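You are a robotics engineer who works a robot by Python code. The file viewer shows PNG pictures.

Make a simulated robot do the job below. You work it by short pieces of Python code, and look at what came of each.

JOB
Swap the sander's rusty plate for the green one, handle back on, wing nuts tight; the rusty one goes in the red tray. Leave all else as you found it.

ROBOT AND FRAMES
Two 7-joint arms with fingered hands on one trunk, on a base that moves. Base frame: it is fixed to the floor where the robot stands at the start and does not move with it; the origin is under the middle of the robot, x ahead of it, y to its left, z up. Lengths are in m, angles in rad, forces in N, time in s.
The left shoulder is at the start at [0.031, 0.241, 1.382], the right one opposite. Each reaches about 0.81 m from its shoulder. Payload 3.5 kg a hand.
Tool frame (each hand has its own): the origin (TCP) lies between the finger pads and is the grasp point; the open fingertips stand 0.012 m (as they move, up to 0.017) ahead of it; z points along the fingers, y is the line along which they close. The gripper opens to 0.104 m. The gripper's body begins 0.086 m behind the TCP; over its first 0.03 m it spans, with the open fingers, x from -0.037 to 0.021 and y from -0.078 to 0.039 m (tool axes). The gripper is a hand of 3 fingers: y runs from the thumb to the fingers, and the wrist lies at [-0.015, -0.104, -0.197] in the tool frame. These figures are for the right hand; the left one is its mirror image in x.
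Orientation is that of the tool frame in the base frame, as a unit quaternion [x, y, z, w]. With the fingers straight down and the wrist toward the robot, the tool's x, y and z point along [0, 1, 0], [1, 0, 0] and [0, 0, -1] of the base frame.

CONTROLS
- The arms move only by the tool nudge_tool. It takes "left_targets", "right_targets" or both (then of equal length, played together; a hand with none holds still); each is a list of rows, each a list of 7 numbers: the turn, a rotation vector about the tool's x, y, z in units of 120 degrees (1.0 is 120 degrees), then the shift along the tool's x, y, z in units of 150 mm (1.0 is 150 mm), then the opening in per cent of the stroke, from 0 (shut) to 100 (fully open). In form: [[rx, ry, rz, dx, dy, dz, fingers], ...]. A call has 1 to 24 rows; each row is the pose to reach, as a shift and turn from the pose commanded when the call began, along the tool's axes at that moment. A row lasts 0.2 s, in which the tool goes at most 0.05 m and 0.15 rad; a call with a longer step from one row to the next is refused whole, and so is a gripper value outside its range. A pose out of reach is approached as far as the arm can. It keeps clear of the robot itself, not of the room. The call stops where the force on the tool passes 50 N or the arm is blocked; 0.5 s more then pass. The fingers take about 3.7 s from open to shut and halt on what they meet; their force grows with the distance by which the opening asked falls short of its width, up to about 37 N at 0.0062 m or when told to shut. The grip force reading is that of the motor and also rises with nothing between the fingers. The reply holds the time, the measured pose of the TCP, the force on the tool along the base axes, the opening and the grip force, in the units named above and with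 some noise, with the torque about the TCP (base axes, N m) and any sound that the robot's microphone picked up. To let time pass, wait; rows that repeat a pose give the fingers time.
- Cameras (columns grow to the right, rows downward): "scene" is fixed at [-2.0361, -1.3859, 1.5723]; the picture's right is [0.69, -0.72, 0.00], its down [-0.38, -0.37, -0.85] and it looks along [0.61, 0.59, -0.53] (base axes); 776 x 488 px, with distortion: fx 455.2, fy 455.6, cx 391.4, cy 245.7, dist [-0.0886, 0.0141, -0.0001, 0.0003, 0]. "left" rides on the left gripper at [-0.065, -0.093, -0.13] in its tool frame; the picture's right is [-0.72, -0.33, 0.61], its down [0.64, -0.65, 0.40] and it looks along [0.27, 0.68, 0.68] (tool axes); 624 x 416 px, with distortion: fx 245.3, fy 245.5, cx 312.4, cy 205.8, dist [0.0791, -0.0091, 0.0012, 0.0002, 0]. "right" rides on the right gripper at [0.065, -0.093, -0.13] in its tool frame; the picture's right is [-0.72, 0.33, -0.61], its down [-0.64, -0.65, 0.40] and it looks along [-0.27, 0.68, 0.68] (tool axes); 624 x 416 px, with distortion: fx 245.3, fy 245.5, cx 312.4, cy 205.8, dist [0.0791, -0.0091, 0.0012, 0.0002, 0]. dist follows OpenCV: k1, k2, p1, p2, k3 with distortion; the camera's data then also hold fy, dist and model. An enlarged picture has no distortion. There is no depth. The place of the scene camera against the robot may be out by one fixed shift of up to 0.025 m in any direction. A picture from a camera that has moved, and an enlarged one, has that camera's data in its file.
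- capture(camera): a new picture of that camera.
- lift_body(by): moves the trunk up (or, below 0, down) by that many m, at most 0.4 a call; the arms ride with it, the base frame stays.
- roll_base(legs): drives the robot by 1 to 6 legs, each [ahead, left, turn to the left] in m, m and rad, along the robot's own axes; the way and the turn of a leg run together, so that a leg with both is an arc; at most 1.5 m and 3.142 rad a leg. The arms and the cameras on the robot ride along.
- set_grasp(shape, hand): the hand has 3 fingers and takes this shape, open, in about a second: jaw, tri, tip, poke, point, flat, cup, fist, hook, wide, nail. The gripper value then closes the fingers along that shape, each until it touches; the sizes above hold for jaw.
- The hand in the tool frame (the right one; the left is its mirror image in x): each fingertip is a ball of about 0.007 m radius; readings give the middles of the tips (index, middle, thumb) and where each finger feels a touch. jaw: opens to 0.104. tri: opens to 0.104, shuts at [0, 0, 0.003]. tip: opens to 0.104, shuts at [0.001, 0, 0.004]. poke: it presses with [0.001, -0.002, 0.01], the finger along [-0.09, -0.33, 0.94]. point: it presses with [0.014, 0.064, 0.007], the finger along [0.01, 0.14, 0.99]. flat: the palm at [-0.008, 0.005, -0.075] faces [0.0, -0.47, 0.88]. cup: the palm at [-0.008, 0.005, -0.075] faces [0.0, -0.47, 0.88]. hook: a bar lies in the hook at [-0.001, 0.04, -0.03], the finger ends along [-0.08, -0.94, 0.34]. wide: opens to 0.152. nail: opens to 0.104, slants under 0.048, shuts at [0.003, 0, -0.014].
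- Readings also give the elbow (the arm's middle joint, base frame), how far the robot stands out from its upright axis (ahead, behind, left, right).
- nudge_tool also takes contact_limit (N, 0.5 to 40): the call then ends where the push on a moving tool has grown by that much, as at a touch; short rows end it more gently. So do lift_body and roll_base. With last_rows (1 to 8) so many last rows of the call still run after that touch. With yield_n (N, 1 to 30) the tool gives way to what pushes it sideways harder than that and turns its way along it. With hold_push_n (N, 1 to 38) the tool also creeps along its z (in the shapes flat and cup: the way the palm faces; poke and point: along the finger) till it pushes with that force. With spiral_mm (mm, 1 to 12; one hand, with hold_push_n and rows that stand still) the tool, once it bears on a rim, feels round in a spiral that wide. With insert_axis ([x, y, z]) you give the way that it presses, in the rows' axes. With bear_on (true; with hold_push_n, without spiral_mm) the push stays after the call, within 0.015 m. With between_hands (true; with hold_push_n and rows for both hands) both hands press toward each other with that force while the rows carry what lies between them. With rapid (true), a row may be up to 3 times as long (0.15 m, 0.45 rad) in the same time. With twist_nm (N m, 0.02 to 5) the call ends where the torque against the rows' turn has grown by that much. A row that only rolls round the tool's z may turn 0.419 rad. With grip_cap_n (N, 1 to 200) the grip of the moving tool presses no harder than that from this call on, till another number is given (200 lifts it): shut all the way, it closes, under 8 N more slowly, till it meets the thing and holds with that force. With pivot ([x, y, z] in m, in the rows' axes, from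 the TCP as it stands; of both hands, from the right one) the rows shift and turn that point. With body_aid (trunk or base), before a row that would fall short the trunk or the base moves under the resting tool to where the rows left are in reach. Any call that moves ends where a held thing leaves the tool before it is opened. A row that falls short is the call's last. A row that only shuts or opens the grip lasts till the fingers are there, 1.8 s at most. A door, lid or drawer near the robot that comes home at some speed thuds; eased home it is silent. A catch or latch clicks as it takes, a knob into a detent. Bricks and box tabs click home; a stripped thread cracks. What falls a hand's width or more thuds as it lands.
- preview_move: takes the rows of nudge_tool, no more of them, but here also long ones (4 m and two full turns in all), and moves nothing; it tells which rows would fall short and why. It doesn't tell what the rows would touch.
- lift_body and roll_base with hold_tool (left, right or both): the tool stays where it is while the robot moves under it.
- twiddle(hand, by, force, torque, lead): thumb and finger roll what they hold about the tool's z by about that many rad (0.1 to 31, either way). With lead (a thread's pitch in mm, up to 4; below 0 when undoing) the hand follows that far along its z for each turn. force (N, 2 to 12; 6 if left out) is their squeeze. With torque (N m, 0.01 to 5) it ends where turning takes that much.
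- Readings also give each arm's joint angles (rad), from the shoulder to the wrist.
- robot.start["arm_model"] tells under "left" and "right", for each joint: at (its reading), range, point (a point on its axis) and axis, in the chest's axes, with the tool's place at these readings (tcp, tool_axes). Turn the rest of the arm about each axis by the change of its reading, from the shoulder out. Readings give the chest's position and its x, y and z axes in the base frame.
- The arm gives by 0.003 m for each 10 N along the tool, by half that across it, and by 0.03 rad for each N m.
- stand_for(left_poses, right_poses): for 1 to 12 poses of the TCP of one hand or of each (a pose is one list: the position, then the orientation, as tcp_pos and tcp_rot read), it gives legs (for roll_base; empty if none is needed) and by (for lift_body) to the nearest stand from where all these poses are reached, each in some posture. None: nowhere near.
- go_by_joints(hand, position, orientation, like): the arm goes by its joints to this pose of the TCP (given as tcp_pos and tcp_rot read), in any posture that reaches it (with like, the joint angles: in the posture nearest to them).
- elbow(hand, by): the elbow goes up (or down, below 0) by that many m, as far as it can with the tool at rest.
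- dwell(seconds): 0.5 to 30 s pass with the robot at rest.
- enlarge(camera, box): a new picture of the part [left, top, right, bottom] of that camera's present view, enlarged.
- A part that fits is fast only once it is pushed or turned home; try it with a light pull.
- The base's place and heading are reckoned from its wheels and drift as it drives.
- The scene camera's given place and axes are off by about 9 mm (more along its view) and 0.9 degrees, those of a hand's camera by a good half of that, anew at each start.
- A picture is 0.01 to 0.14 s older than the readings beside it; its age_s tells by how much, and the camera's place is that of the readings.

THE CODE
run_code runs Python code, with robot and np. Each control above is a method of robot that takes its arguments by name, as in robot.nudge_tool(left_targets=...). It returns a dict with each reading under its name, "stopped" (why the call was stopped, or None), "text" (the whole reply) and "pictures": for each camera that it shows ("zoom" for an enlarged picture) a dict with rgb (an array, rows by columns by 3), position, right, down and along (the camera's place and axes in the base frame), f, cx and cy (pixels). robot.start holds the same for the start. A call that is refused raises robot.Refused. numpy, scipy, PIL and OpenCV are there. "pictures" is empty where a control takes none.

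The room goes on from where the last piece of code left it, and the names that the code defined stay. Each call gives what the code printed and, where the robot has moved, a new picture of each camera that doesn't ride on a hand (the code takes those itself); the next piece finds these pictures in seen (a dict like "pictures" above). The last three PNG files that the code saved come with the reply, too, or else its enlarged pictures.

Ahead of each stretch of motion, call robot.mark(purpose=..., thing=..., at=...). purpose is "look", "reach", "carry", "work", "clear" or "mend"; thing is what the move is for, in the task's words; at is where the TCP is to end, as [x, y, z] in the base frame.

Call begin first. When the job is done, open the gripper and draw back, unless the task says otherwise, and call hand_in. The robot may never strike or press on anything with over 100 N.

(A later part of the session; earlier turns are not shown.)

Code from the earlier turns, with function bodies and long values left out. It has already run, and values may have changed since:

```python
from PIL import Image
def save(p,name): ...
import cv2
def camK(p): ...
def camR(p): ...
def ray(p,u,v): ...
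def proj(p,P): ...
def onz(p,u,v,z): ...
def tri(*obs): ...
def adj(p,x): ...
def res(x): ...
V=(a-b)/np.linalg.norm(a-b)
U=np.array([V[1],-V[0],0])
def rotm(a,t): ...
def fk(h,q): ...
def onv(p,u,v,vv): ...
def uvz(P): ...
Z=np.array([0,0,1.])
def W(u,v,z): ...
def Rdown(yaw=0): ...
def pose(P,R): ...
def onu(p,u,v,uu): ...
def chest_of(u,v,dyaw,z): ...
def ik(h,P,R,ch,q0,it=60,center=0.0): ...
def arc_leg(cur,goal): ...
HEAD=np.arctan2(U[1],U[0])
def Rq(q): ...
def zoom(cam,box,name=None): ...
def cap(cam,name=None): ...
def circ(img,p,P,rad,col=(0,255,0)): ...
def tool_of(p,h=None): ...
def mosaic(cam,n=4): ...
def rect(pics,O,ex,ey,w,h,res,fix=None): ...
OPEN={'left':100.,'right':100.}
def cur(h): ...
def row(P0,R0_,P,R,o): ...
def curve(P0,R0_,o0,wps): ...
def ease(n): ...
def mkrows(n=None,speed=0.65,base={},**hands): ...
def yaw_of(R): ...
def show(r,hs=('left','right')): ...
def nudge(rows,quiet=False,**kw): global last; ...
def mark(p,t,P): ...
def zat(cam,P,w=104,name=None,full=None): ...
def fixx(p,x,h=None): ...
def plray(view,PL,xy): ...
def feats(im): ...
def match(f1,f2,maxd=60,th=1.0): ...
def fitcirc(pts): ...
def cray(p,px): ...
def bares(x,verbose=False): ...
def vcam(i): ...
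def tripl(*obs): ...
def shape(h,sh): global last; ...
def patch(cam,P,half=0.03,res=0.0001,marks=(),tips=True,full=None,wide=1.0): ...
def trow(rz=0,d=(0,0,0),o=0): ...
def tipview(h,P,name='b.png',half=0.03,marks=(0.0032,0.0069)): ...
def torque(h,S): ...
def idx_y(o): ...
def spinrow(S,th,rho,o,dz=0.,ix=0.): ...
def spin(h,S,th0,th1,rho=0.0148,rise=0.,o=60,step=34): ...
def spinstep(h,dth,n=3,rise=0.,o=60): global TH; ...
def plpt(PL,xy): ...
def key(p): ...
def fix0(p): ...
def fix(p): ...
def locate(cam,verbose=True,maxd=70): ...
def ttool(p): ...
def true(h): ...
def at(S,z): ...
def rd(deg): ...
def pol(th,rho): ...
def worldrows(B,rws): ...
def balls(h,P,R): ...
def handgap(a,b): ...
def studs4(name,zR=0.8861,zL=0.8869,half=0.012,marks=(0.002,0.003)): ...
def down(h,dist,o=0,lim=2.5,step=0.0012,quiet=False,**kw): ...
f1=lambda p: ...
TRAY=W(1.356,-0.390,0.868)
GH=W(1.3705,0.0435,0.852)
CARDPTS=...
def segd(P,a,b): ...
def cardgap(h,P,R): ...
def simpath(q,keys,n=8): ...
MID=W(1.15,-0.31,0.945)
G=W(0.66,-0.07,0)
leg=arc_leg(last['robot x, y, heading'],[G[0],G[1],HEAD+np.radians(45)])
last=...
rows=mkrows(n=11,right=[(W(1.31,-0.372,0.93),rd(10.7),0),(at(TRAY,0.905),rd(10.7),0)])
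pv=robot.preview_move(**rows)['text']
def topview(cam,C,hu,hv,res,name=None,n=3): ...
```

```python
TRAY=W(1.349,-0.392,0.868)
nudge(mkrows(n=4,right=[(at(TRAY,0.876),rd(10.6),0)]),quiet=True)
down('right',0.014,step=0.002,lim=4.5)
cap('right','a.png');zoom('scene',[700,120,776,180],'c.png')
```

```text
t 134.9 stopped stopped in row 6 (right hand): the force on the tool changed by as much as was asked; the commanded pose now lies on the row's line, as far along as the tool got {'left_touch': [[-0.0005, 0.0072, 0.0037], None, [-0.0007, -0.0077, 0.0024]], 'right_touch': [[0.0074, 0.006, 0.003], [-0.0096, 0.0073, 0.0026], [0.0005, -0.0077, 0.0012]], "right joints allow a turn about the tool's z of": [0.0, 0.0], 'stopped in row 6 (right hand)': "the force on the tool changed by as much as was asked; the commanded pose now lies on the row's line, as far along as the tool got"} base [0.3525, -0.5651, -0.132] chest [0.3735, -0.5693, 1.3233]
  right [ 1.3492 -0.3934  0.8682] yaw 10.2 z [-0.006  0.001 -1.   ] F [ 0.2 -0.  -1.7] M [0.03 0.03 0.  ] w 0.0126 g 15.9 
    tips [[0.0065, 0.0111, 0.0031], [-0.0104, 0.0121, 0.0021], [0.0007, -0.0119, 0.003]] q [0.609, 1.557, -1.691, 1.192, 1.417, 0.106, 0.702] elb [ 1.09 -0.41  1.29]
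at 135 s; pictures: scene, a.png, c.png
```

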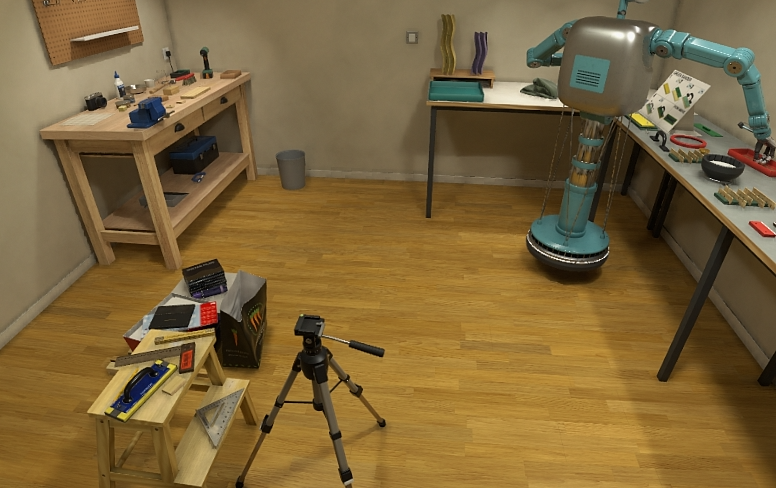

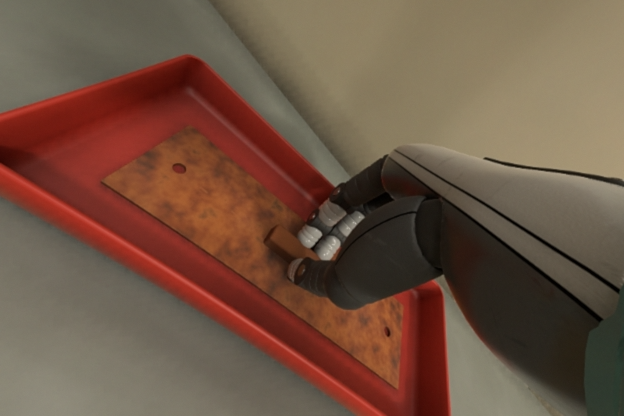

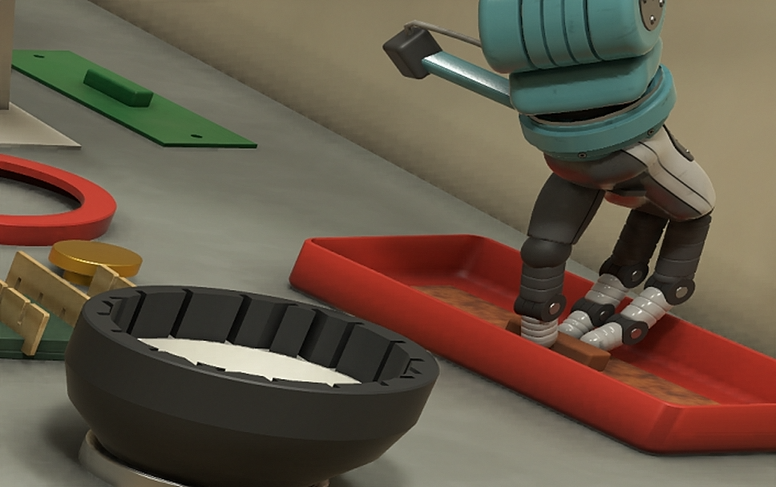

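```python
mark('clear','rusty plate',at(TRAY,0.905))
nudge({'right_targets':[trow(0,(0,0,0.0005),20),trow(0,(0,0,0),25)]},quiet=True)
T=W(1.355,-0.05,0.885)
rows=mkrows(n=15,right=[(W(1.349,-0.38,0.90),rd(11),25),(W(1.352,-0.22,0.912),rd(30),25),(T,rd(50),25)])
pv=robot.preview_move(**rows)['text'];print(pv)
mark('reach','green plate',at(GH,0.864))
if pv.startswith('every'):
    nudge(rows);p=cap('right','a.png');print(uvz(fix(p)['position']));topview('right',W(1.35,0.10,0.8525),0.14,0.2,0.0004,'b.png');zoom('scene',[640,50,776,180],'c.png')
```

```text
right hand would fall short: row 11, 12, 13, 14, 15 (row 11: joint 1 at its end (1 is at the shoulder); short by 0.016 m and 0.035 rad; another posture of the arm reaches the last pose; with body_aid the robot looks for a place from which the rows are in reach)
right fingertips at the last pose, as now bent (base frame): [[0.808, -1.095, 0.883], [0.807, -1.113, 0.882], [0.767, -1.101, 0.884]]
at 137 s; pictures: scene
```

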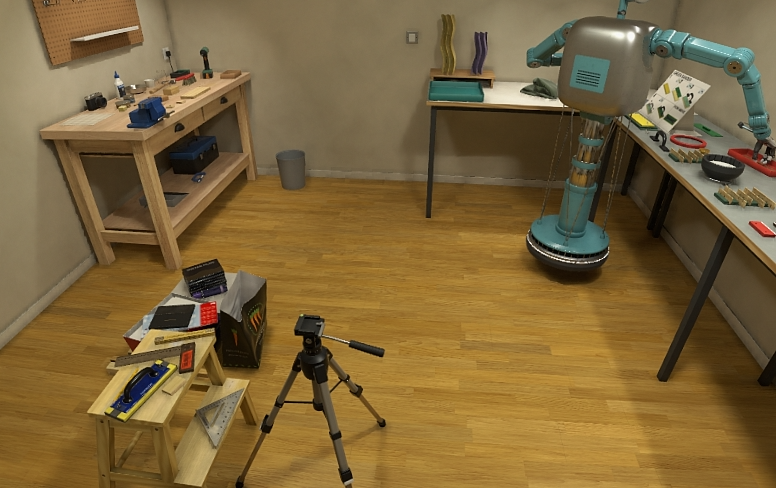

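```python
def pvw(rows): return robot.preview_move(**rows)['text'].split('\n')[0][:150]
for y1,u1,z1,y2 in [(11,1.349,0.90,50),(5,1.349,0.90,50),(11,1.33,0.90,50),(5,1.33,0.90,50),(15,1.349,0.898,50),(11,1.349,0.90,35)]:
    rows=mkrows(n=16,right=[(W(1.349,-0.365,0.893),rd(10),25),(W(u1,-0.21,z1),rd(y1),25),(T,rd(y2),25)]);print(y1,u1,z1,y2,pvw(rows))
```

```text
11 1.349 0.9 50 every row is in reach
5 1.349 0.9 50 every row is in reach
11 1.33 0.9 50 every row is in reach
5 1.33 0.9 50 every row is in reach
15 1.349 0.898 50 every row is in reach
11 1.349 0.9 35 every row is in reach
at 137 s; pictures: scene
```

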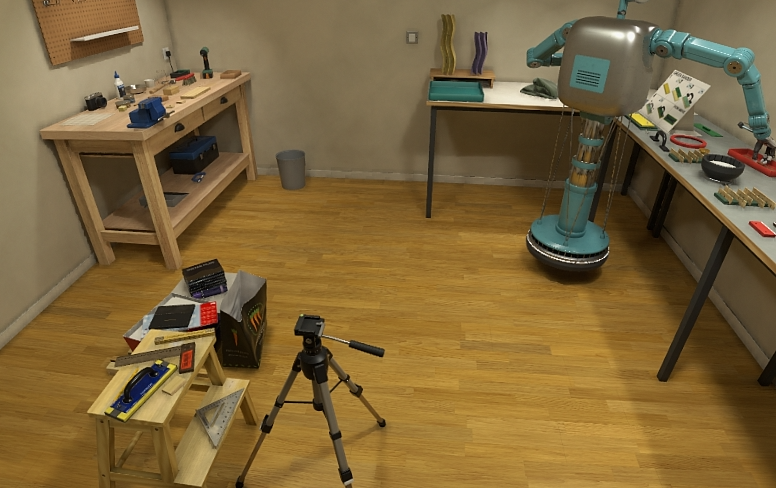

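```python
rows=mkrows(n=16,right=[(W(1.3455,-0.372,0.894),rd(10),25),(W(1.34,-0.21,0.902),rd(10),25),(T,rd(50),25)]);pv=pvw(rows);print(pv)
if pv.startswith('every'):
    nudge(rows);p=cap('right','a.png');print(uvz(fix(p)['position']));topview('right',W(1.35,0.10,0.8525),0.14,0.2,0.0004,'b.png');zoom('scene',[640,50,776,180],'c.png')
```

```text
every row is in reach
t 142.4 stopped None {'left_touch': [[-0.0007, 0.0068, 0.0041], None, [-0.0012, -0.0083, 0.0038]], "right joints allow a turn about the tool's z of": [2.269, -0.873]} base [0.3525, -0.5651, -0.132] chest [0.3734, -0.5693, 1.3232]
  right [ 1.3546 -0.0496  0.8849] yaw 50.2 z [ 0.008  0.005 -1.   ] F [ 0.8  0.2 -0.2] M [-0.01 -0.03  0.  ] w 0.0287 g 0.1 
    tips [[0.0068, 0.0178, 0.0033], [-0.0114, 0.0202, 0.0041], [0.0014, -0.0211, 0.0022]] q [0.394, 0.946, -0.471, 1.269, 1.093, -0.707, -0.119] elb [ 1.09 -0.32  1.15]
[ 1.2455 -0.0809  1.0161]
at 142 s; pictures: scene, a.png, b.png, c.png
```

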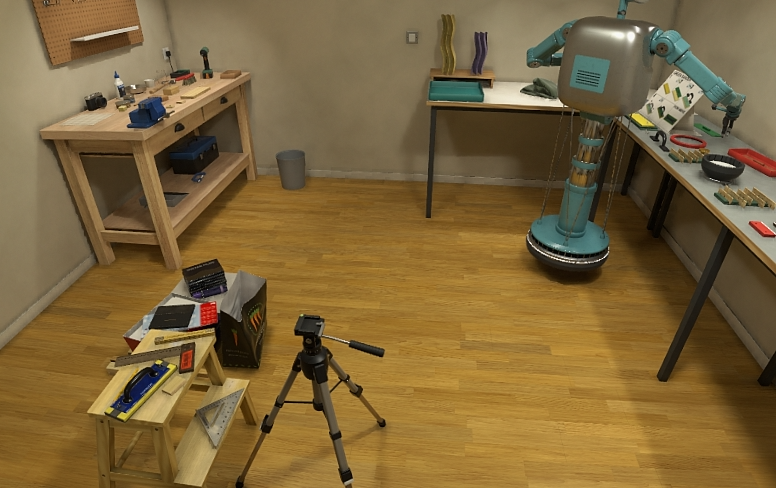

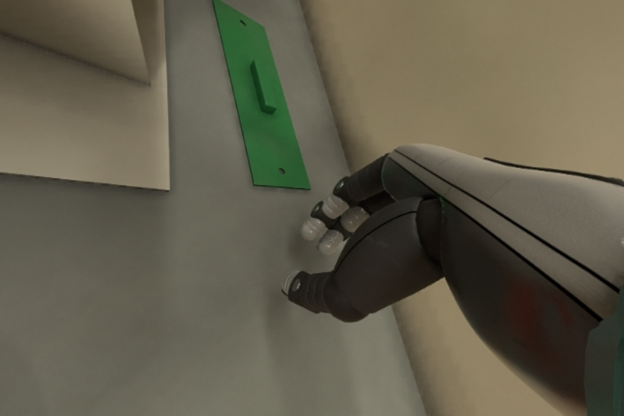

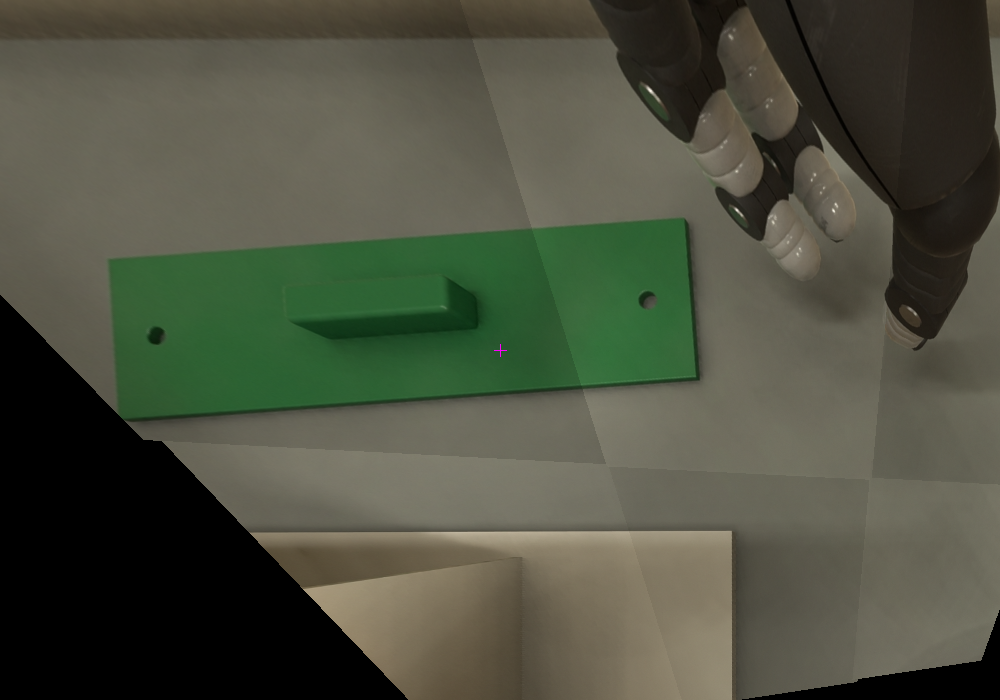

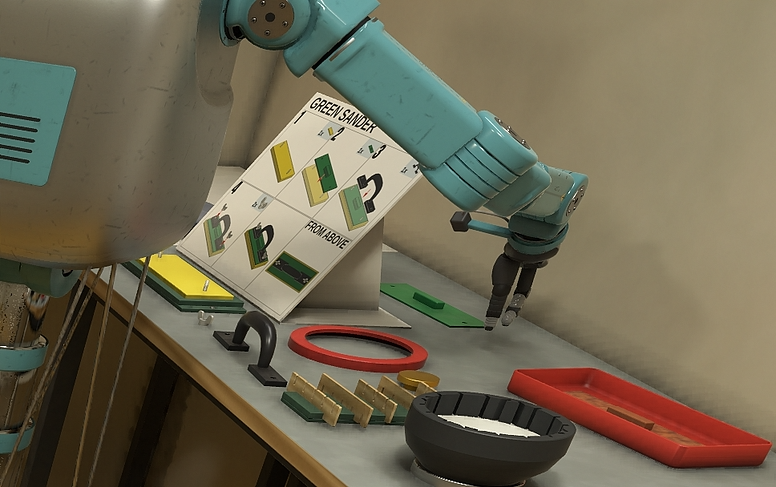

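```python
GH=W(1.369,0.0405,0.8525);R=rd(52);D0=at(GH,0.869)-R@[0.0068,0.0180,0]
print(cardgap('right',D0,R))
rows=mkrows(n=7,right=[(D0+W(0,-0.012,0.005),R,25),(D0,R,25)]);pv=pvw(rows);print(pv)
nudge(rows)
down('right',0.009,o=25,lim=4,step=0.0015)
z=tipview('right',GH,marks=(0.0037,));zoom('scene',[640,50,776,180],'c.png')
```

```text
0.049641772148091935
every row is in reach
t 144.1 stopped None {'left_touch': [[-0.0004, 0.0072, 0.0035], None, [-0.0011, -0.0083, 0.003]], "right joints allow a turn about the tool's z of": [1.745, -0.524]} base [0.3525, -0.5651, -0.132] chest [0.3736, -0.5692, 1.3232]
  right [1.3603 0.0219 0.8692] yaw 51.9 z [-0.004 -0.002 -1.   ] F [ 0.  -0.1 -0.1] M [-0.01 -0.    0.01] w 0.0287 g 0.2 
    tips [[0.0068, 0.0178, 0.0033], [-0.0114, 0.0202, 0.0041], [0.0014, -0.0211, 0.0022]] q [0.618, 0.733, -0.553, 1.025, 1.007, -0.747, -0.194] elb [ 1.1  -0.24  1.14]
t 146.1 stopped stopped in row 6 (right hand): the force on the tool changed by as much as was asked; the commanded pose now lies on the row's line, as far along as the tool got {'left_touch': [[-0.0012, 0.0063, 0.0048], None, [-0.001, -0.0085, 0.0025]], 'right_touch': [[0.0104, 0.0201, 0.013], None, None], "right joints allow a turn about the tool's z of": [1.745, -0.524], 'stopped in row 6 (right hand)': "the force on the tool changed by as much as was asked; the commanded pose now lies on the row's line, as far along as the tool got"} base [0.3525, -0.5651, -0.132] chest [0.3718, -0.57, 1.3238]
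  right [1.3617 0.023  0.8667] yaw 51.8 z [-0.004 -0.    -1.   ] F [ 0.2 -0.5  1.8] M [ 0.09 -0.03  0.  ] w 0.023 g 0.1 
    tips [[0.0063, 0.0185, 0.0035], [-0.0114, 0.0202, 0.0041], [-0.0003, -0.0224, 0.003]] q [0.621, 0.721, -0.553, 1.002, 1.012, -0.733, -0.209] elb [ 1.1  -0.24  1.14]
cam tcp [1.3621 0.0214 0.8651] tips [array([1.3686, 0.0398, 0.8616]), array([1.3485, 0.0036, 0.8621])]
at 146 s; pictures: scene, b.png, c.png
```

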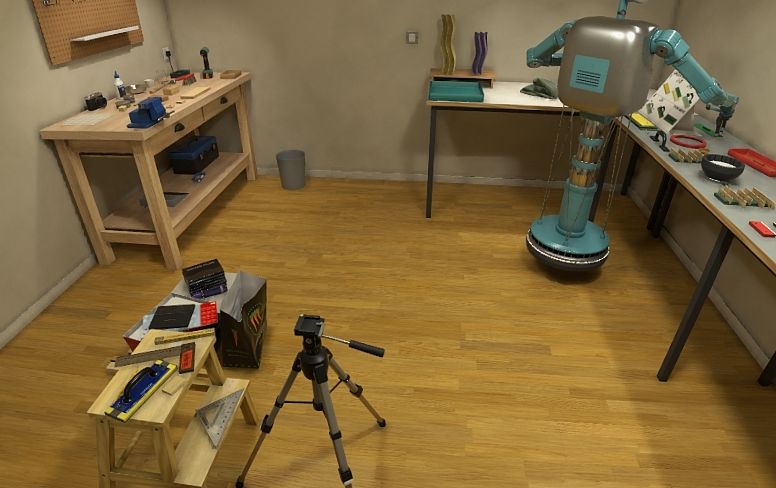

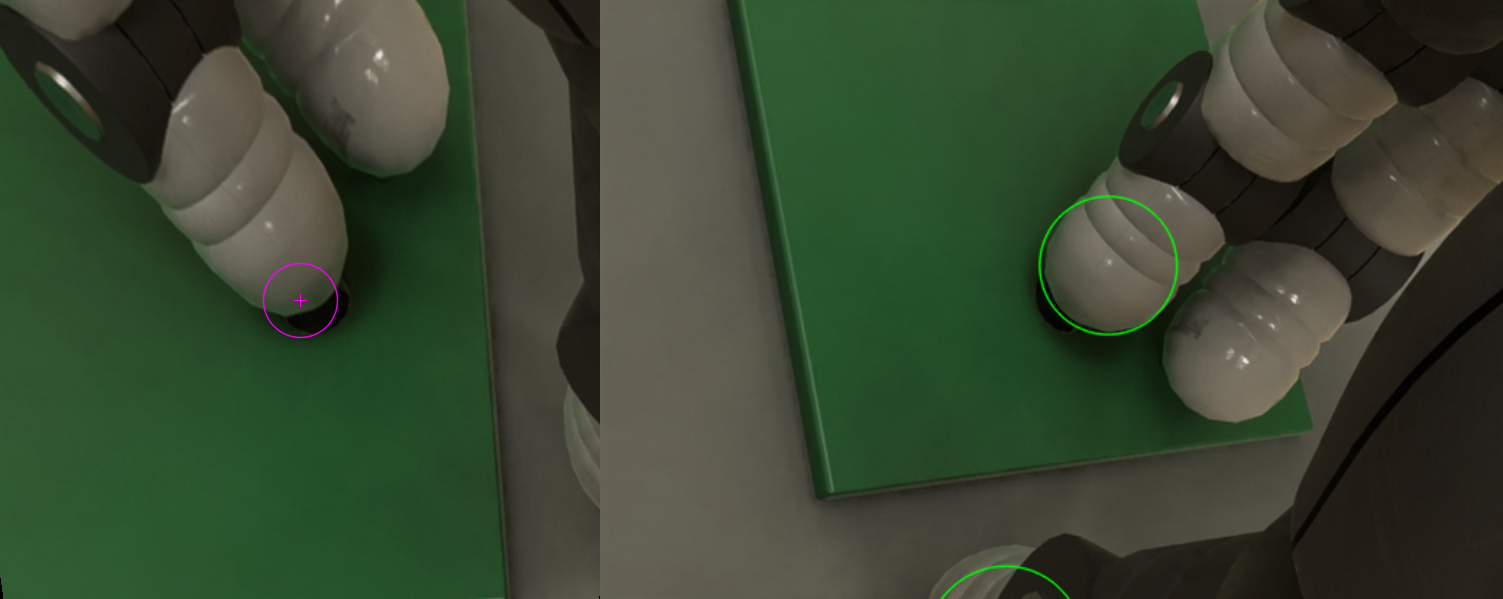

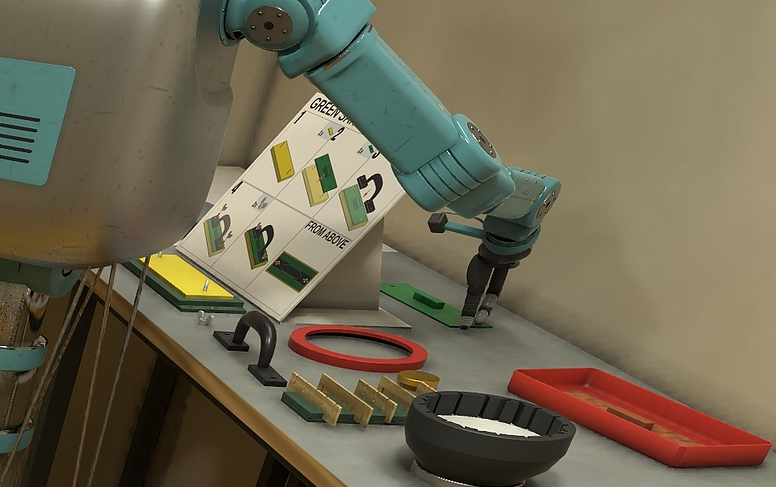

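```python
P0,R0_=cur('right')
mark('work','green plate',P0-0.22*V)
rows={'right_targets':[row(P0,R0_,P0+W(du,dv,0),R0_,25) for du,dv in((0,0),(0.001,-0.001),(0.002,-0.003),(0.0025,-0.006),(0.003,-0.011),(0.003,-0.018),(0.003,-0.027),(0.003,-0.038))]}
nudge(rows,hold_push_n=7)
z=tipview('right',GH-0.035*V,marks=(0.0037,),half=0.05);zoom('scene',[680,110,740,150],'c.png')
```

```text
t 148.2 stopped None {'left_touch': [[-0.0012, 0.0071, 0.0042], None, [-0.0012, -0.0086, 0.0038]], 'right_touch': [[0.0088, 0.0196, 0.0118], None, [0.0044, -0.0229, 0.0121]], "right joints allow a turn about the tool's z of": [1.92, -0.524]} base [0.3525, -0.5651, -0.132] chest [0.3721, -0.5699, 1.3238]
  right [ 1.3653 -0.015   0.862 ] yaw 51.8 z [-0.004 -0.    -1.   ] F [0.5 0.8 3.4] M [-0.05  0.04  0.01] w 0.0248 g 0.0 
    tips [[0.0063, 0.0185, 0.0035], [-0.0114, 0.0202, 0.0041], [0.0011, -0.02, 0.0036]] q [0.543, 0.794, -0.513, 1.04, 1.098, -0.716, -0.276] elb [ 1.1  -0.26  1.14]
cam tcp [ 1.3665 -0.016   0.8632] tips [array([1.373 , 0.0024, 0.8596]), array([ 1.3533, -0.031 ,  0.8596])]
at 148 s; pictures: scene, b.png, c.png
```

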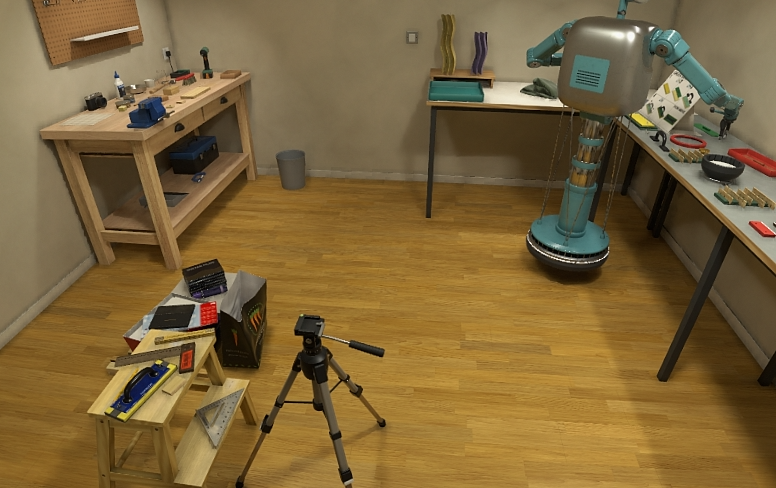

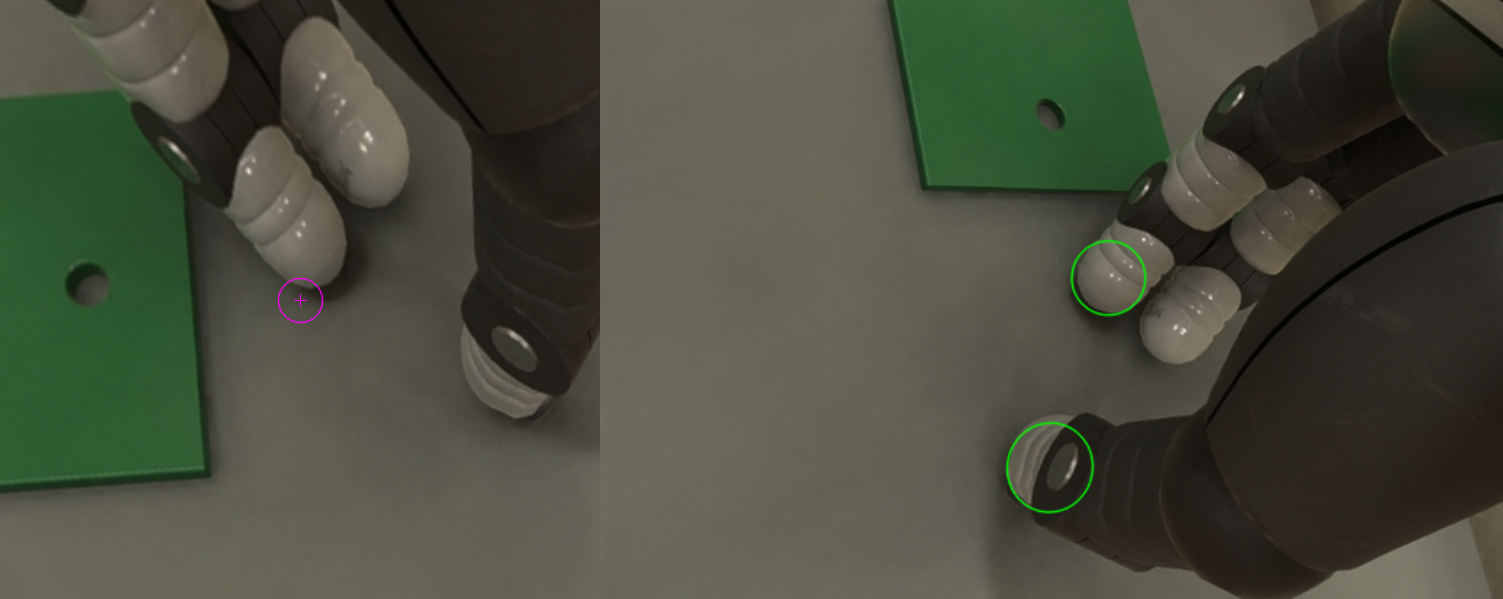

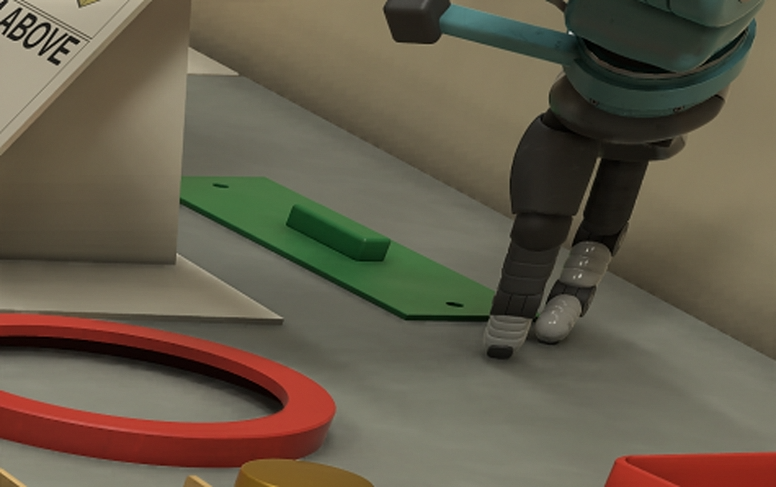

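```python
GC=W(1.368,0.062,0.8525);R=rd(58);PT=np.array([0.014,0.064,0.007]);D0=GC-R@PT;print(uvz(D0),cardgap('right',D0+0.025*Z,R))
mark('mend','green plate',D0)
P0,R0_=cur('right')
nudge(mkrows(n=4,right=[(D0+0.024*Z,R,45)]),quiet=True)
shape('right','point')
cap('right','a.png');zoom('scene',[670,80,760,150],'c.png')
```

```text
[1.346  0.0003 0.8595] 0.04675376656841542
t 151.2 stopped None {'left_touch': [[-0.0008, 0.0067, 0.0041], None, [-0.001, -0.0074, 0.0032]]} base [0.3525, -0.5651, -0.132] chest [0.3722, -0.5703, 1.3238]
  right [ 1.3459 -0.0009  0.8826] yaw 58.2 z [-0.002 -0.002 -1.   ] F [-0.1 -0.1  0.1] M [0.01 0.01 0.  ] w 0.0002 g 0.1 
    tips [[0.0148, 0.067, -0.002], [-0.0102, -0.007, -0.0522], [0.0182, 0.033, -0.0275]] q [0.527, 0.833, -0.52, 1.166, 1.126, -0.775, -0.304] elb [ 1.1  -0.27  1.14]
at 151 s; pictures: scene, a.png, c.png
```

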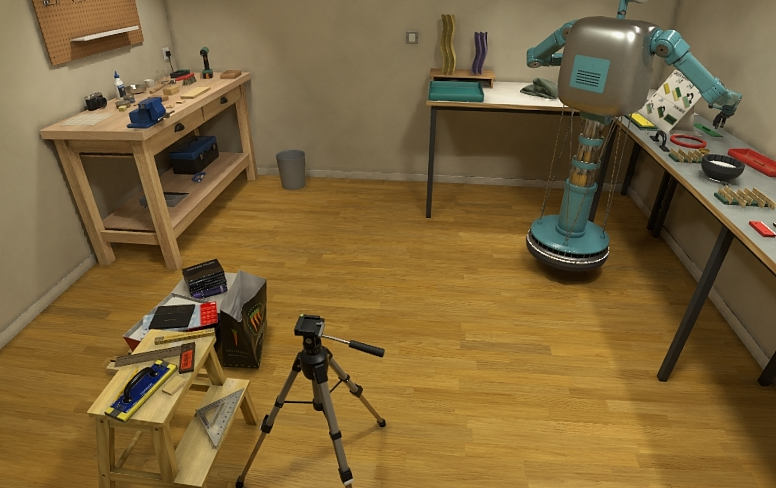

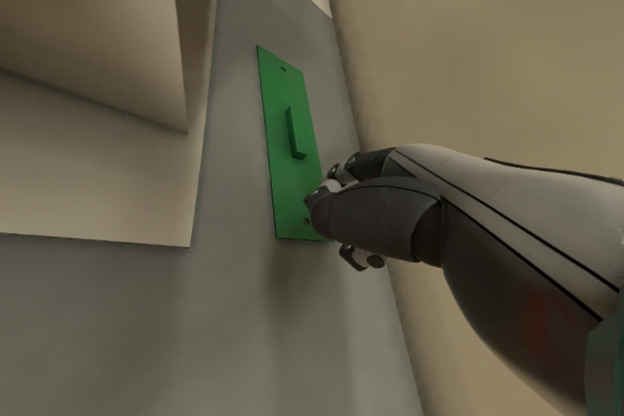

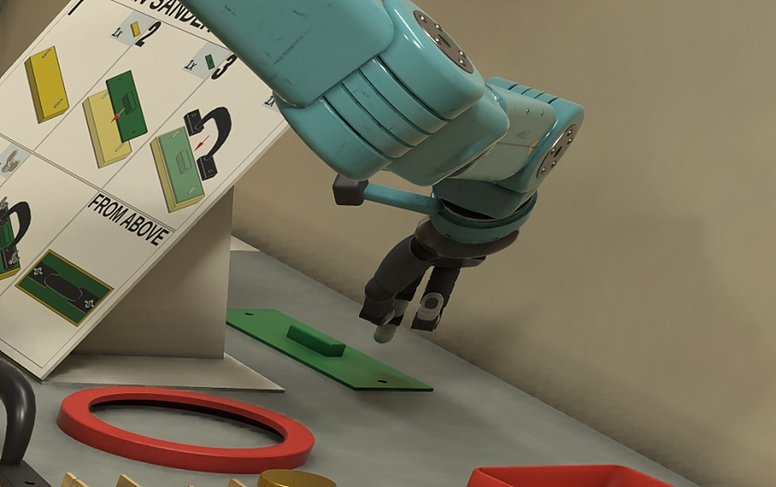

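```python
nudge({'right_targets':[trow(0,(0,0,d),100) for d in (0.005,0.010,0.015,0.019,0.021,0.023,0.025,0.027,0.029)]},contact_limit=4)
zoom('scene',[680,110,740,150],'a.png')
if last['stopped'] and last.get('right_touch',[None])[0]:
    P0,R0_=cur('right');mark('work','green plate',P0-0.21*V)
    rows={'right_targets':[row(P0,R0_,P0+W(0,dv,0),R0_,100) for dv in(0,-0.002,-0.006,-0.012,-0.02,-0.028)]}
    nudge(rows,hold_push_n=9)
zoom('scene',[680,110,740,150],'c.png');cap('right','b.png')
```

```text
t 153.6 stopped stopped in row 9 (right hand): the force on the tool changed by as much as was asked; the commanded pose now lies on the row's line, as far along as the tool got {'left_touch': [[-0.0008, 0.0076, 0.0039], None, [-0.0009, -0.008, 0.0027]], 'right_touch': [[0.0145, 0.0617, 0.0055], None, None], "right joints allow a turn about the tool's z of": [2.094, -0.524], 'stopped in row 9 (right hand)': "the force on the tool changed by as much as was asked; the commanded pose now lies on the row's line, as far along as the tool got"} base [0.3525, -0.5651, -0.132] chest [0.3719, -0.5701, 1.3238]
  right [ 1.3472 -0.0007  0.858 ] yaw 58.2 z [ 0.  0. -1.] F [-0.1 -0.   1.2] M [ 0.07 -0.03 -0.01] w 0.0957 g 0.1 
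    tips [[0.0136, 0.0625, 0.0002], [-0.0105, -0.0075, -0.0578], [0.0176, 0.0301, -0.0268]] q [0.532, 0.782, -0.524, 1.07, 1.148, -0.726, -0.384] elb [ 1.1  -0.27  1.14]
t 155.4 stopped None {'left_touch': [[-0.0006, 0.0066, 0.0042], None, [-0.0009, -0.0083, 0.0022]], 'right_touch': [[0.016, 0.0697, 0.0028], None, None], "right joints allow a turn about the tool's z of": [2.094, -0.524]} base [0.3525, -0.5651, -0.132] chest [0.3715, -0.5696, 1.3239]
  right [ 1.3473 -0.0243  0.8536] yaw 58.3 z [ 0.009  0.018 -1.   ] F [-1.1  2.   8. ] M [ 0.55 -0.17  0.11] w 0.0 g 0.1 
    tips [[0.0143, 0.067, -0.0019], [-0.0105, -0.0075, -0.0578], [0.0176, 0.0301, -0.0268]] q [0.464, 0.822, -0.485, 1.086, 1.229, -0.691, -0.459] elb [ 1.09 -0.28  1.14]
at 155 s; pictures: scene, a.png, c.png, b.png
```

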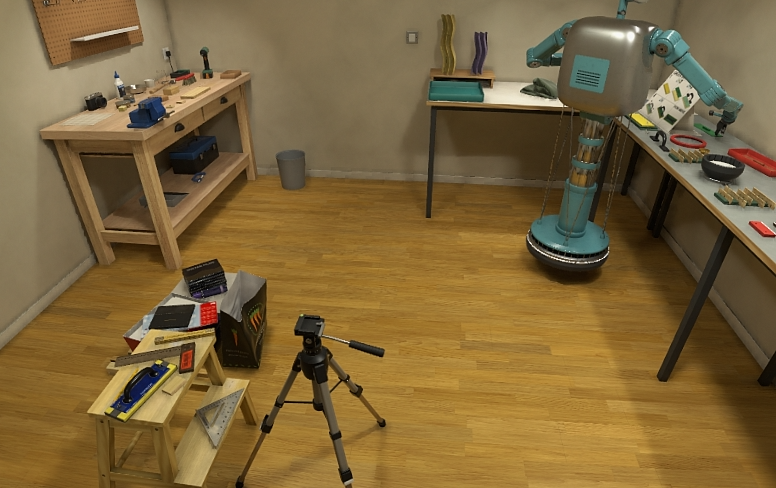

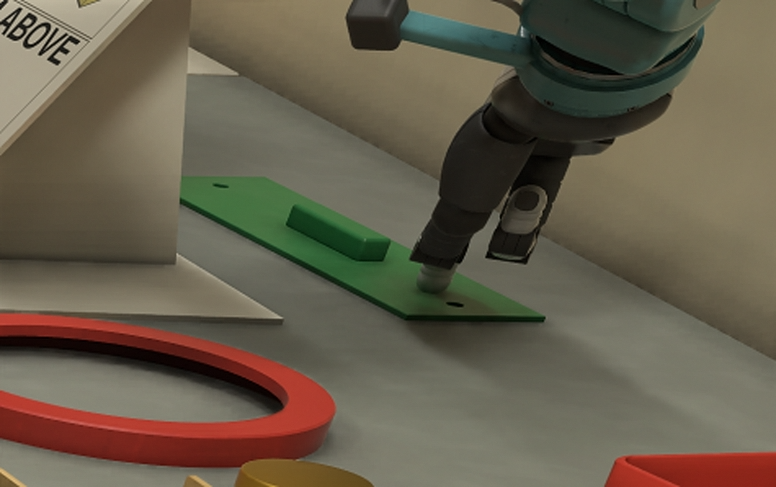

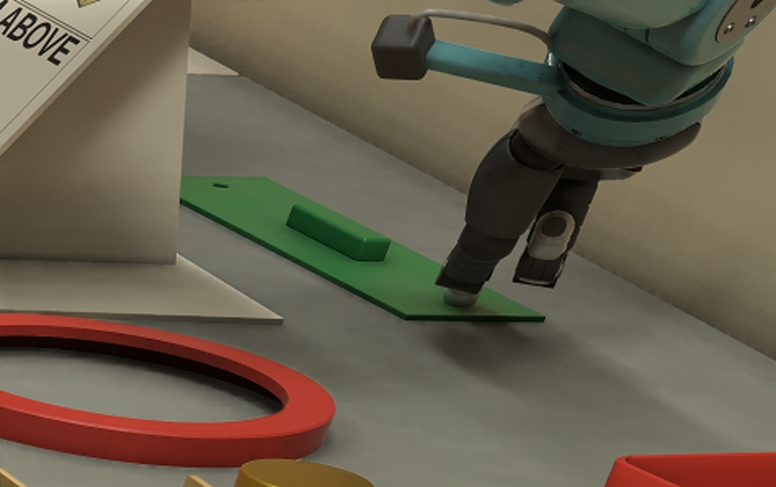

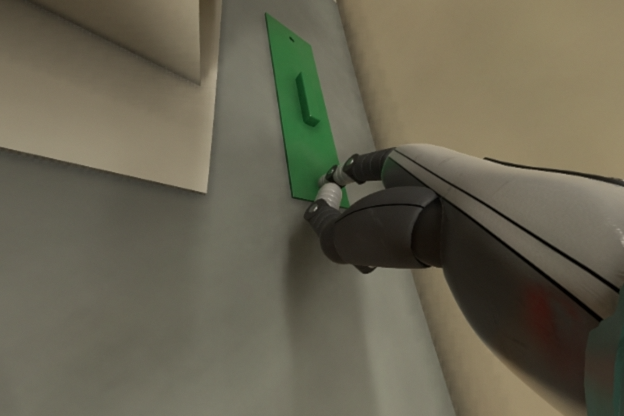

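```python
P0,R0_=cur('right')
rows={'right_targets':[row(P0,R0_,P0+W(-0.0005,dv,0),R0_,100) for dv in(0,0,-0.002,-0.005,-0.008,-0.012,-0.016)]}
nudge(rows,hold_push_n=5)
zoom('scene',[680,110,740,150],'c.png');cap('right','b.png')
```

```text
t 157.3 stopped None {'left_touch': [[-0.0025, 0.0072, 0.0045], None, [0.0003, -0.0079, 0.0025]], 'right_touch': [[0.0163, 0.0663, 0.0051], None, None], "right joints allow a turn about the tool's z of": [2.269, -0.524]} base [0.3525, -0.5651, -0.132] chest [0.3717, -0.5695, 1.3239]
  right [ 1.3463 -0.0388  0.8585] yaw 58.2 z [ 0.007  0.019 -1.   ] F [-1.   0.8  7. ] M [ 0.51 -0.13  0.08] w 0.0959 g 0.1 
    tips [[0.0134, 0.0603, 0.0012], [-0.0105, -0.0075, -0.0578], [0.0176, 0.0301, -0.0268]] q [0.421, 0.862, -0.463, 1.124, 1.262, -0.689, -0.468] elb [ 1.09 -0.3   1.14]
at 157 s; pictures: scene, c.png, b.png
```

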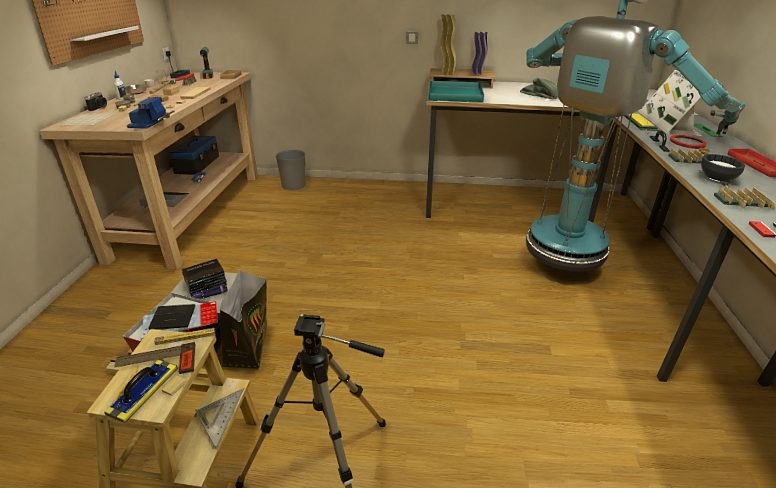

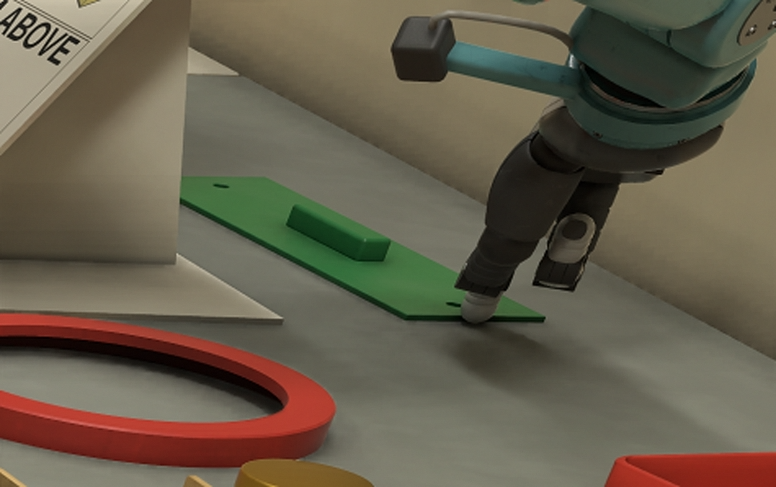

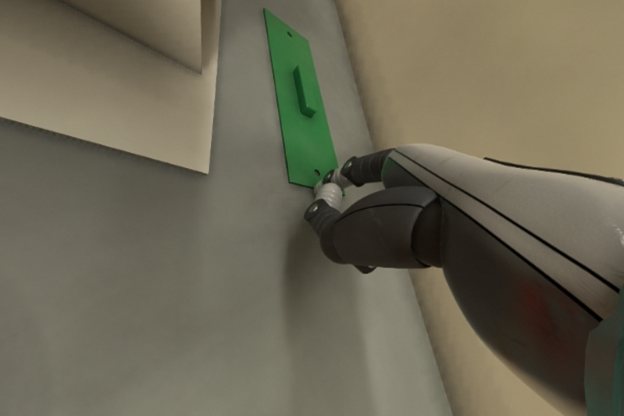

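```python
def realchest(): return np.array(last['chest position']),np.array(last['chest axes']).T
GR=W(1.3636,0.1215,0.8625)
def Rlean(yaw,rho): return rd(yaw)@rotm([0,1,0],np.radians(rho))
P0,R0_=cur('right');OPEN['right']=100.
for yaw,rho in((4,40),(4,45),(8,45),(4,50),(10,40),(4,55)):
    R=Rlean(yaw,rho);T=GR-R@[0.001,-0.001,0.003]
    q,e,m,pts=ik('right',T,R,realchest(),last['right_joint angles'],center=0.03)
    rows={'right_targets':[row(P0,R0_,p_,r_,100) for p_,r_ in((P0+0.02*Z,R0_),(T+W(0,-0.09,0.025),R),(T+0.01*Z,R),(T-0.002*Z,R),(T-0.22*V,R),(T-0.22*V+0.02*Z,R),(W(1.365,-0.08,0.885),rd(2)),(W(1.365,-0.08,0.865),rd(2)))]}
    print(yaw,rho,uvz(pts[5]),q.round(2),round(e,4),'reach %.3f forearm %.3f hand %.3f'%(np.linalg.norm(pts[5]-pts[1]),segd(CARDPTS,pts[3],pts[5]),cardgap('right',T,R)),pvw(rows))
```

```text
4 40 [ 1.2702 -0.0265  1.0056] [ 0.57  0.5  -0.43  0.89  0.68 -0.39  0.91] 0.0 reach 0.549 forearm 0.075 hand 0.033 every row is in reach
4 45 [ 1.271  -0.0384  0.9928] [ 0.56  0.51 -0.44  0.84  0.93 -0.29  0.73] 0.0 reach 0.553 forearm 0.087 hand 0.037 every row is in reach
8 45 [ 1.2824 -0.0444  0.9929] [ 0.6   0.5  -0.42  0.77  1.25 -0.33  0.35] 0.0001 reach 0.559 forearm 0.094 hand 0.043 every row is in reach
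4 50 [ 1.2717 -0.0491  0.979 ] [ 0.55  0.48 -0.38  0.78  1.34 -0.25  0.32] 0.0001 reach 0.559 forearm 0.097 hand 0.041 every row is in reach
10 40 [ 1.2861 -0.0354  1.0057] [ 0.63  0.52 -0.47  0.79  1.08 -0.38  0.5 ] 0.0001 reach 0.558 forearm 0.087 hand 0.041 every row is in reach
4 55 [ 1.2724 -0.0586  0.9644] [ 0.54  0.38 -0.09  0.69  1.58 -0.35 -0.15] 0.0001 reach 0.566 forearm 0.101 hand 0.040 every row is in reach
at 157 s; pictures: scene
```

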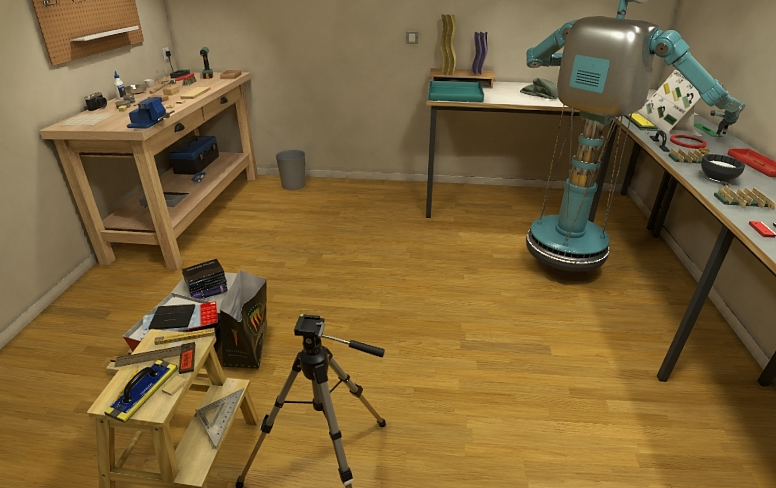

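```python
RG=Rlean(7,50);T=GR-RG@[0.001,-0.001,0.003]
rows=mkrows(n=15,right=[(P0+W(0,0.002,0.02),Rlean(55,3),100),(T+W(0,-0.10,0.025),RG,100)]);print(pvw(rows),min(cardgap('right',*w) for w in worldrows((P0,R0_),rows['right_targets'])))
mark('mend','green plate',T)
nudge(rows,quiet=True);shape('right','tip')
p=cap('right','a.png');print(uvz(fix(p)['position']));topview('right',W(1.35,0.10,0.8535),0.14,0.2,0.0004,'b.png');zoom('scene',[640,50,776,180],'c.png')
```

```text
every row is in reach 0.06878883202955191
t 161.6 stopped None {'left_touch': [[-0.0018, 0.0066, 0.0039], None, [-0.0022, -0.0072, 0.0023]]} base [0.3525, -0.5651, -0.132] chest [0.3722, -0.5703, 1.3238]
  right [1.3644 0.014  0.8816] yaw 6.8 z [-0.093  0.745 -0.661] F [ 0.2  0.1 -0.2] M [-0.01 -0.01  0.06] w 0.0915 g 0.0 
    tips [[0.0004, 0.0583, 0.0026], [-0.0086, -0.0042, -0.0479], [0.0013, -0.0555, 0.0028]] q [0.278, 0.661, -0.14, 1.054, 1.443, -0.428, 0.209] elb [ 1.05 -0.29  1.1 ]
[ 1.2818 -0.0524  1.0149]
at 163 s; pictures: scene, a.png, b.png, c.png
```

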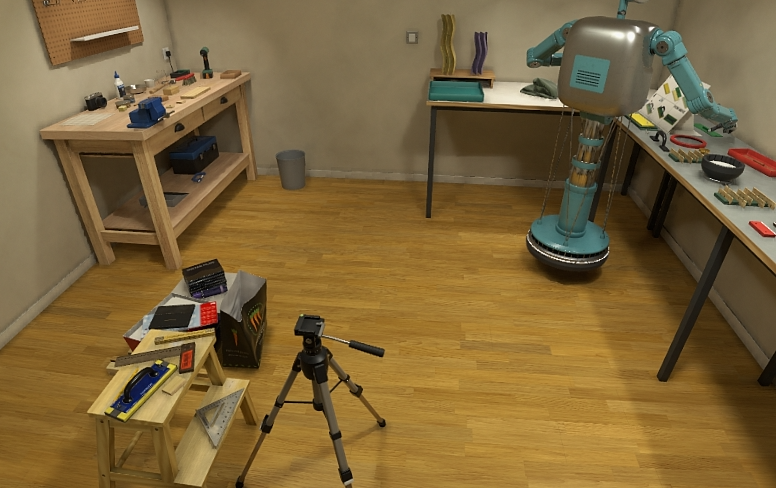

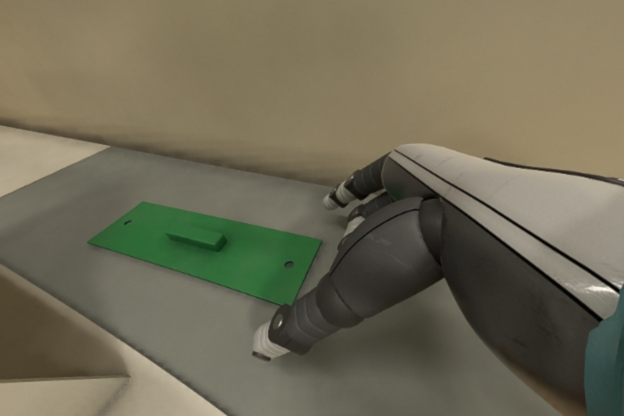

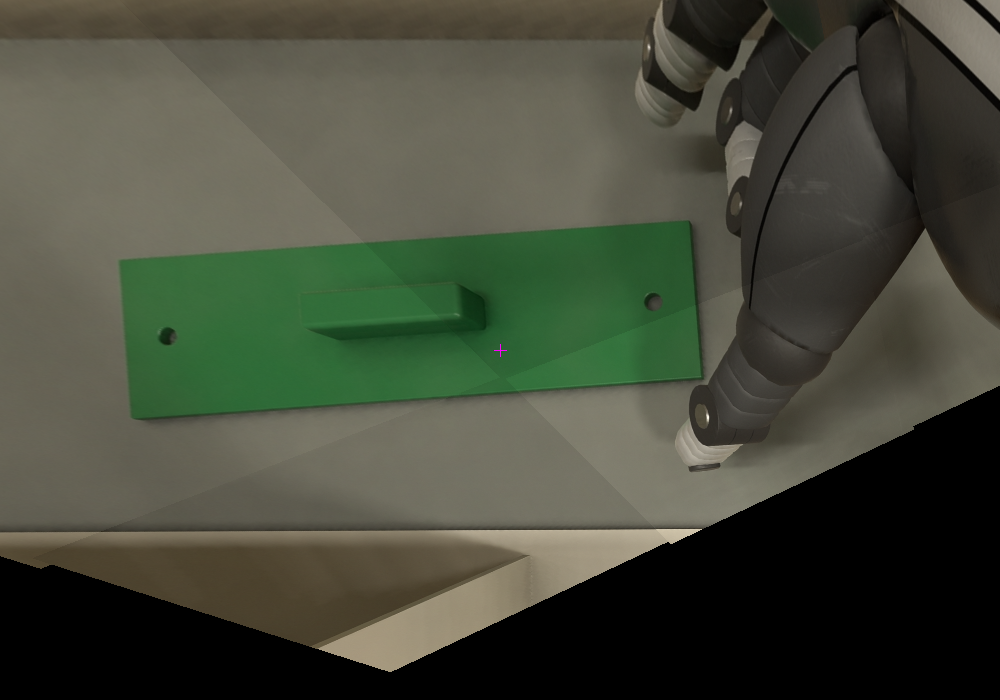

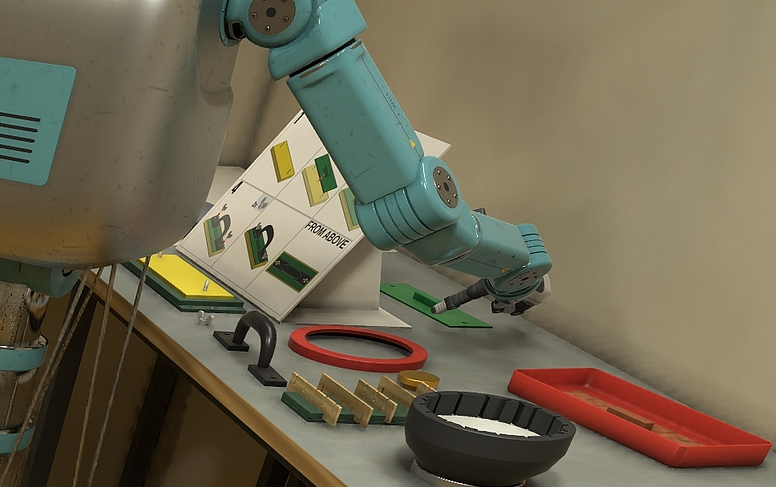

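```python
GR=W(1.3637,0.119,0.8625);T=GR-RG@[0.001,-0.001,0.003]
rows=mkrows(n=13,right=[(T+W(0.001,-0.015,0.008),RG,32),(T+0.005*Z,RG,26)]);print(pvw(rows))
nudge(rows)
def wmove(h,ds,o,**kw):
    P0,R0_=cur(h);return nudge({h+'_targets':[row(P0,R0_,P0+d,R0_,o) for d in ds]},**kw)
wmove('right',[-0.0015*k*Z for k in range(1,8)],26,contact_limit=3)
z=tipview('right',GR+0.001*Z,marks=(0.007,));zoom('scene',[640,50,776,180],'c.png')
```

```text
every row is in reach
t 167.7 stopped None {'left_touch': [[-0.0017, 0.0058, 0.0038], None, [-0.0022, -0.0078, 0.0029]], "right joints allow a turn about the tool's z of": [0.0, 0.0]} base [0.3525, -0.5651, -0.132] chest [0.3721, -0.5704, 1.3238]
  right [1.3637 0.1172 0.869 ] yaw 6.8 z [-0.095  0.761 -0.641] F [-0.2  0.4  0.1] M [ 0.02 -0.   -0.02] w 0.0276 g 0.1 
    tips [[0.0015, 0.0162, 0.0029], [-0.0086, -0.0042, -0.0479], [0.0013, -0.0179, 0.0022]] q [0.548, 0.449, -0.225, 0.763, 1.377, -0.363, 0.127] elb [ 1.06 -0.19  1.09]
t 169.4 stopped stopped in row 6 (right hand): the force on the tool changed by as much as was asked; the commanded pose now lies on the row's line, as far along as the tool got {'left_touch': [[-0.0011, 0.0063, 0.0037], None, [-0.0026, -0.0079, 0.003]], 'right_touch': [None, None, [-0.0049, -0.0218, 0.0116]], "right joints allow a turn about the tool's z of": [0.0, 0.0], 'stopped in row 6 (right hand)': "the force on the tool changed by as much as was asked; the commanded pose now lies on the row's line, as far along as the tool got"} base [0.3525, -0.5651, -0.132] chest [0.372, -0.5701, 1.3238]
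  right [1.3642 0.1171 0.8646] yaw 6.8 z [-0.095  0.761 -0.641] F [-0.1 -0.2  0.7] M [-0.01  0.02 -0.02] w 0.0283 g 0.0 
    tips [[-0.0004, 0.0203, 0.0041], [-0.0088, -0.0033, -0.0476], [0.0006, -0.0207, 0.0028]] q [0.56, 0.435, -0.208, 0.721, 1.426, -0.367, 0.049] elb [ 1.06 -0.18  1.09]
cam tcp [1.366  0.1167 0.8641] tips [array([1.3858, 0.122 , 0.8611]), array([1.3451, 0.1168, 0.8629])]
at 169 s; pictures: scene, b.png, c.png
```

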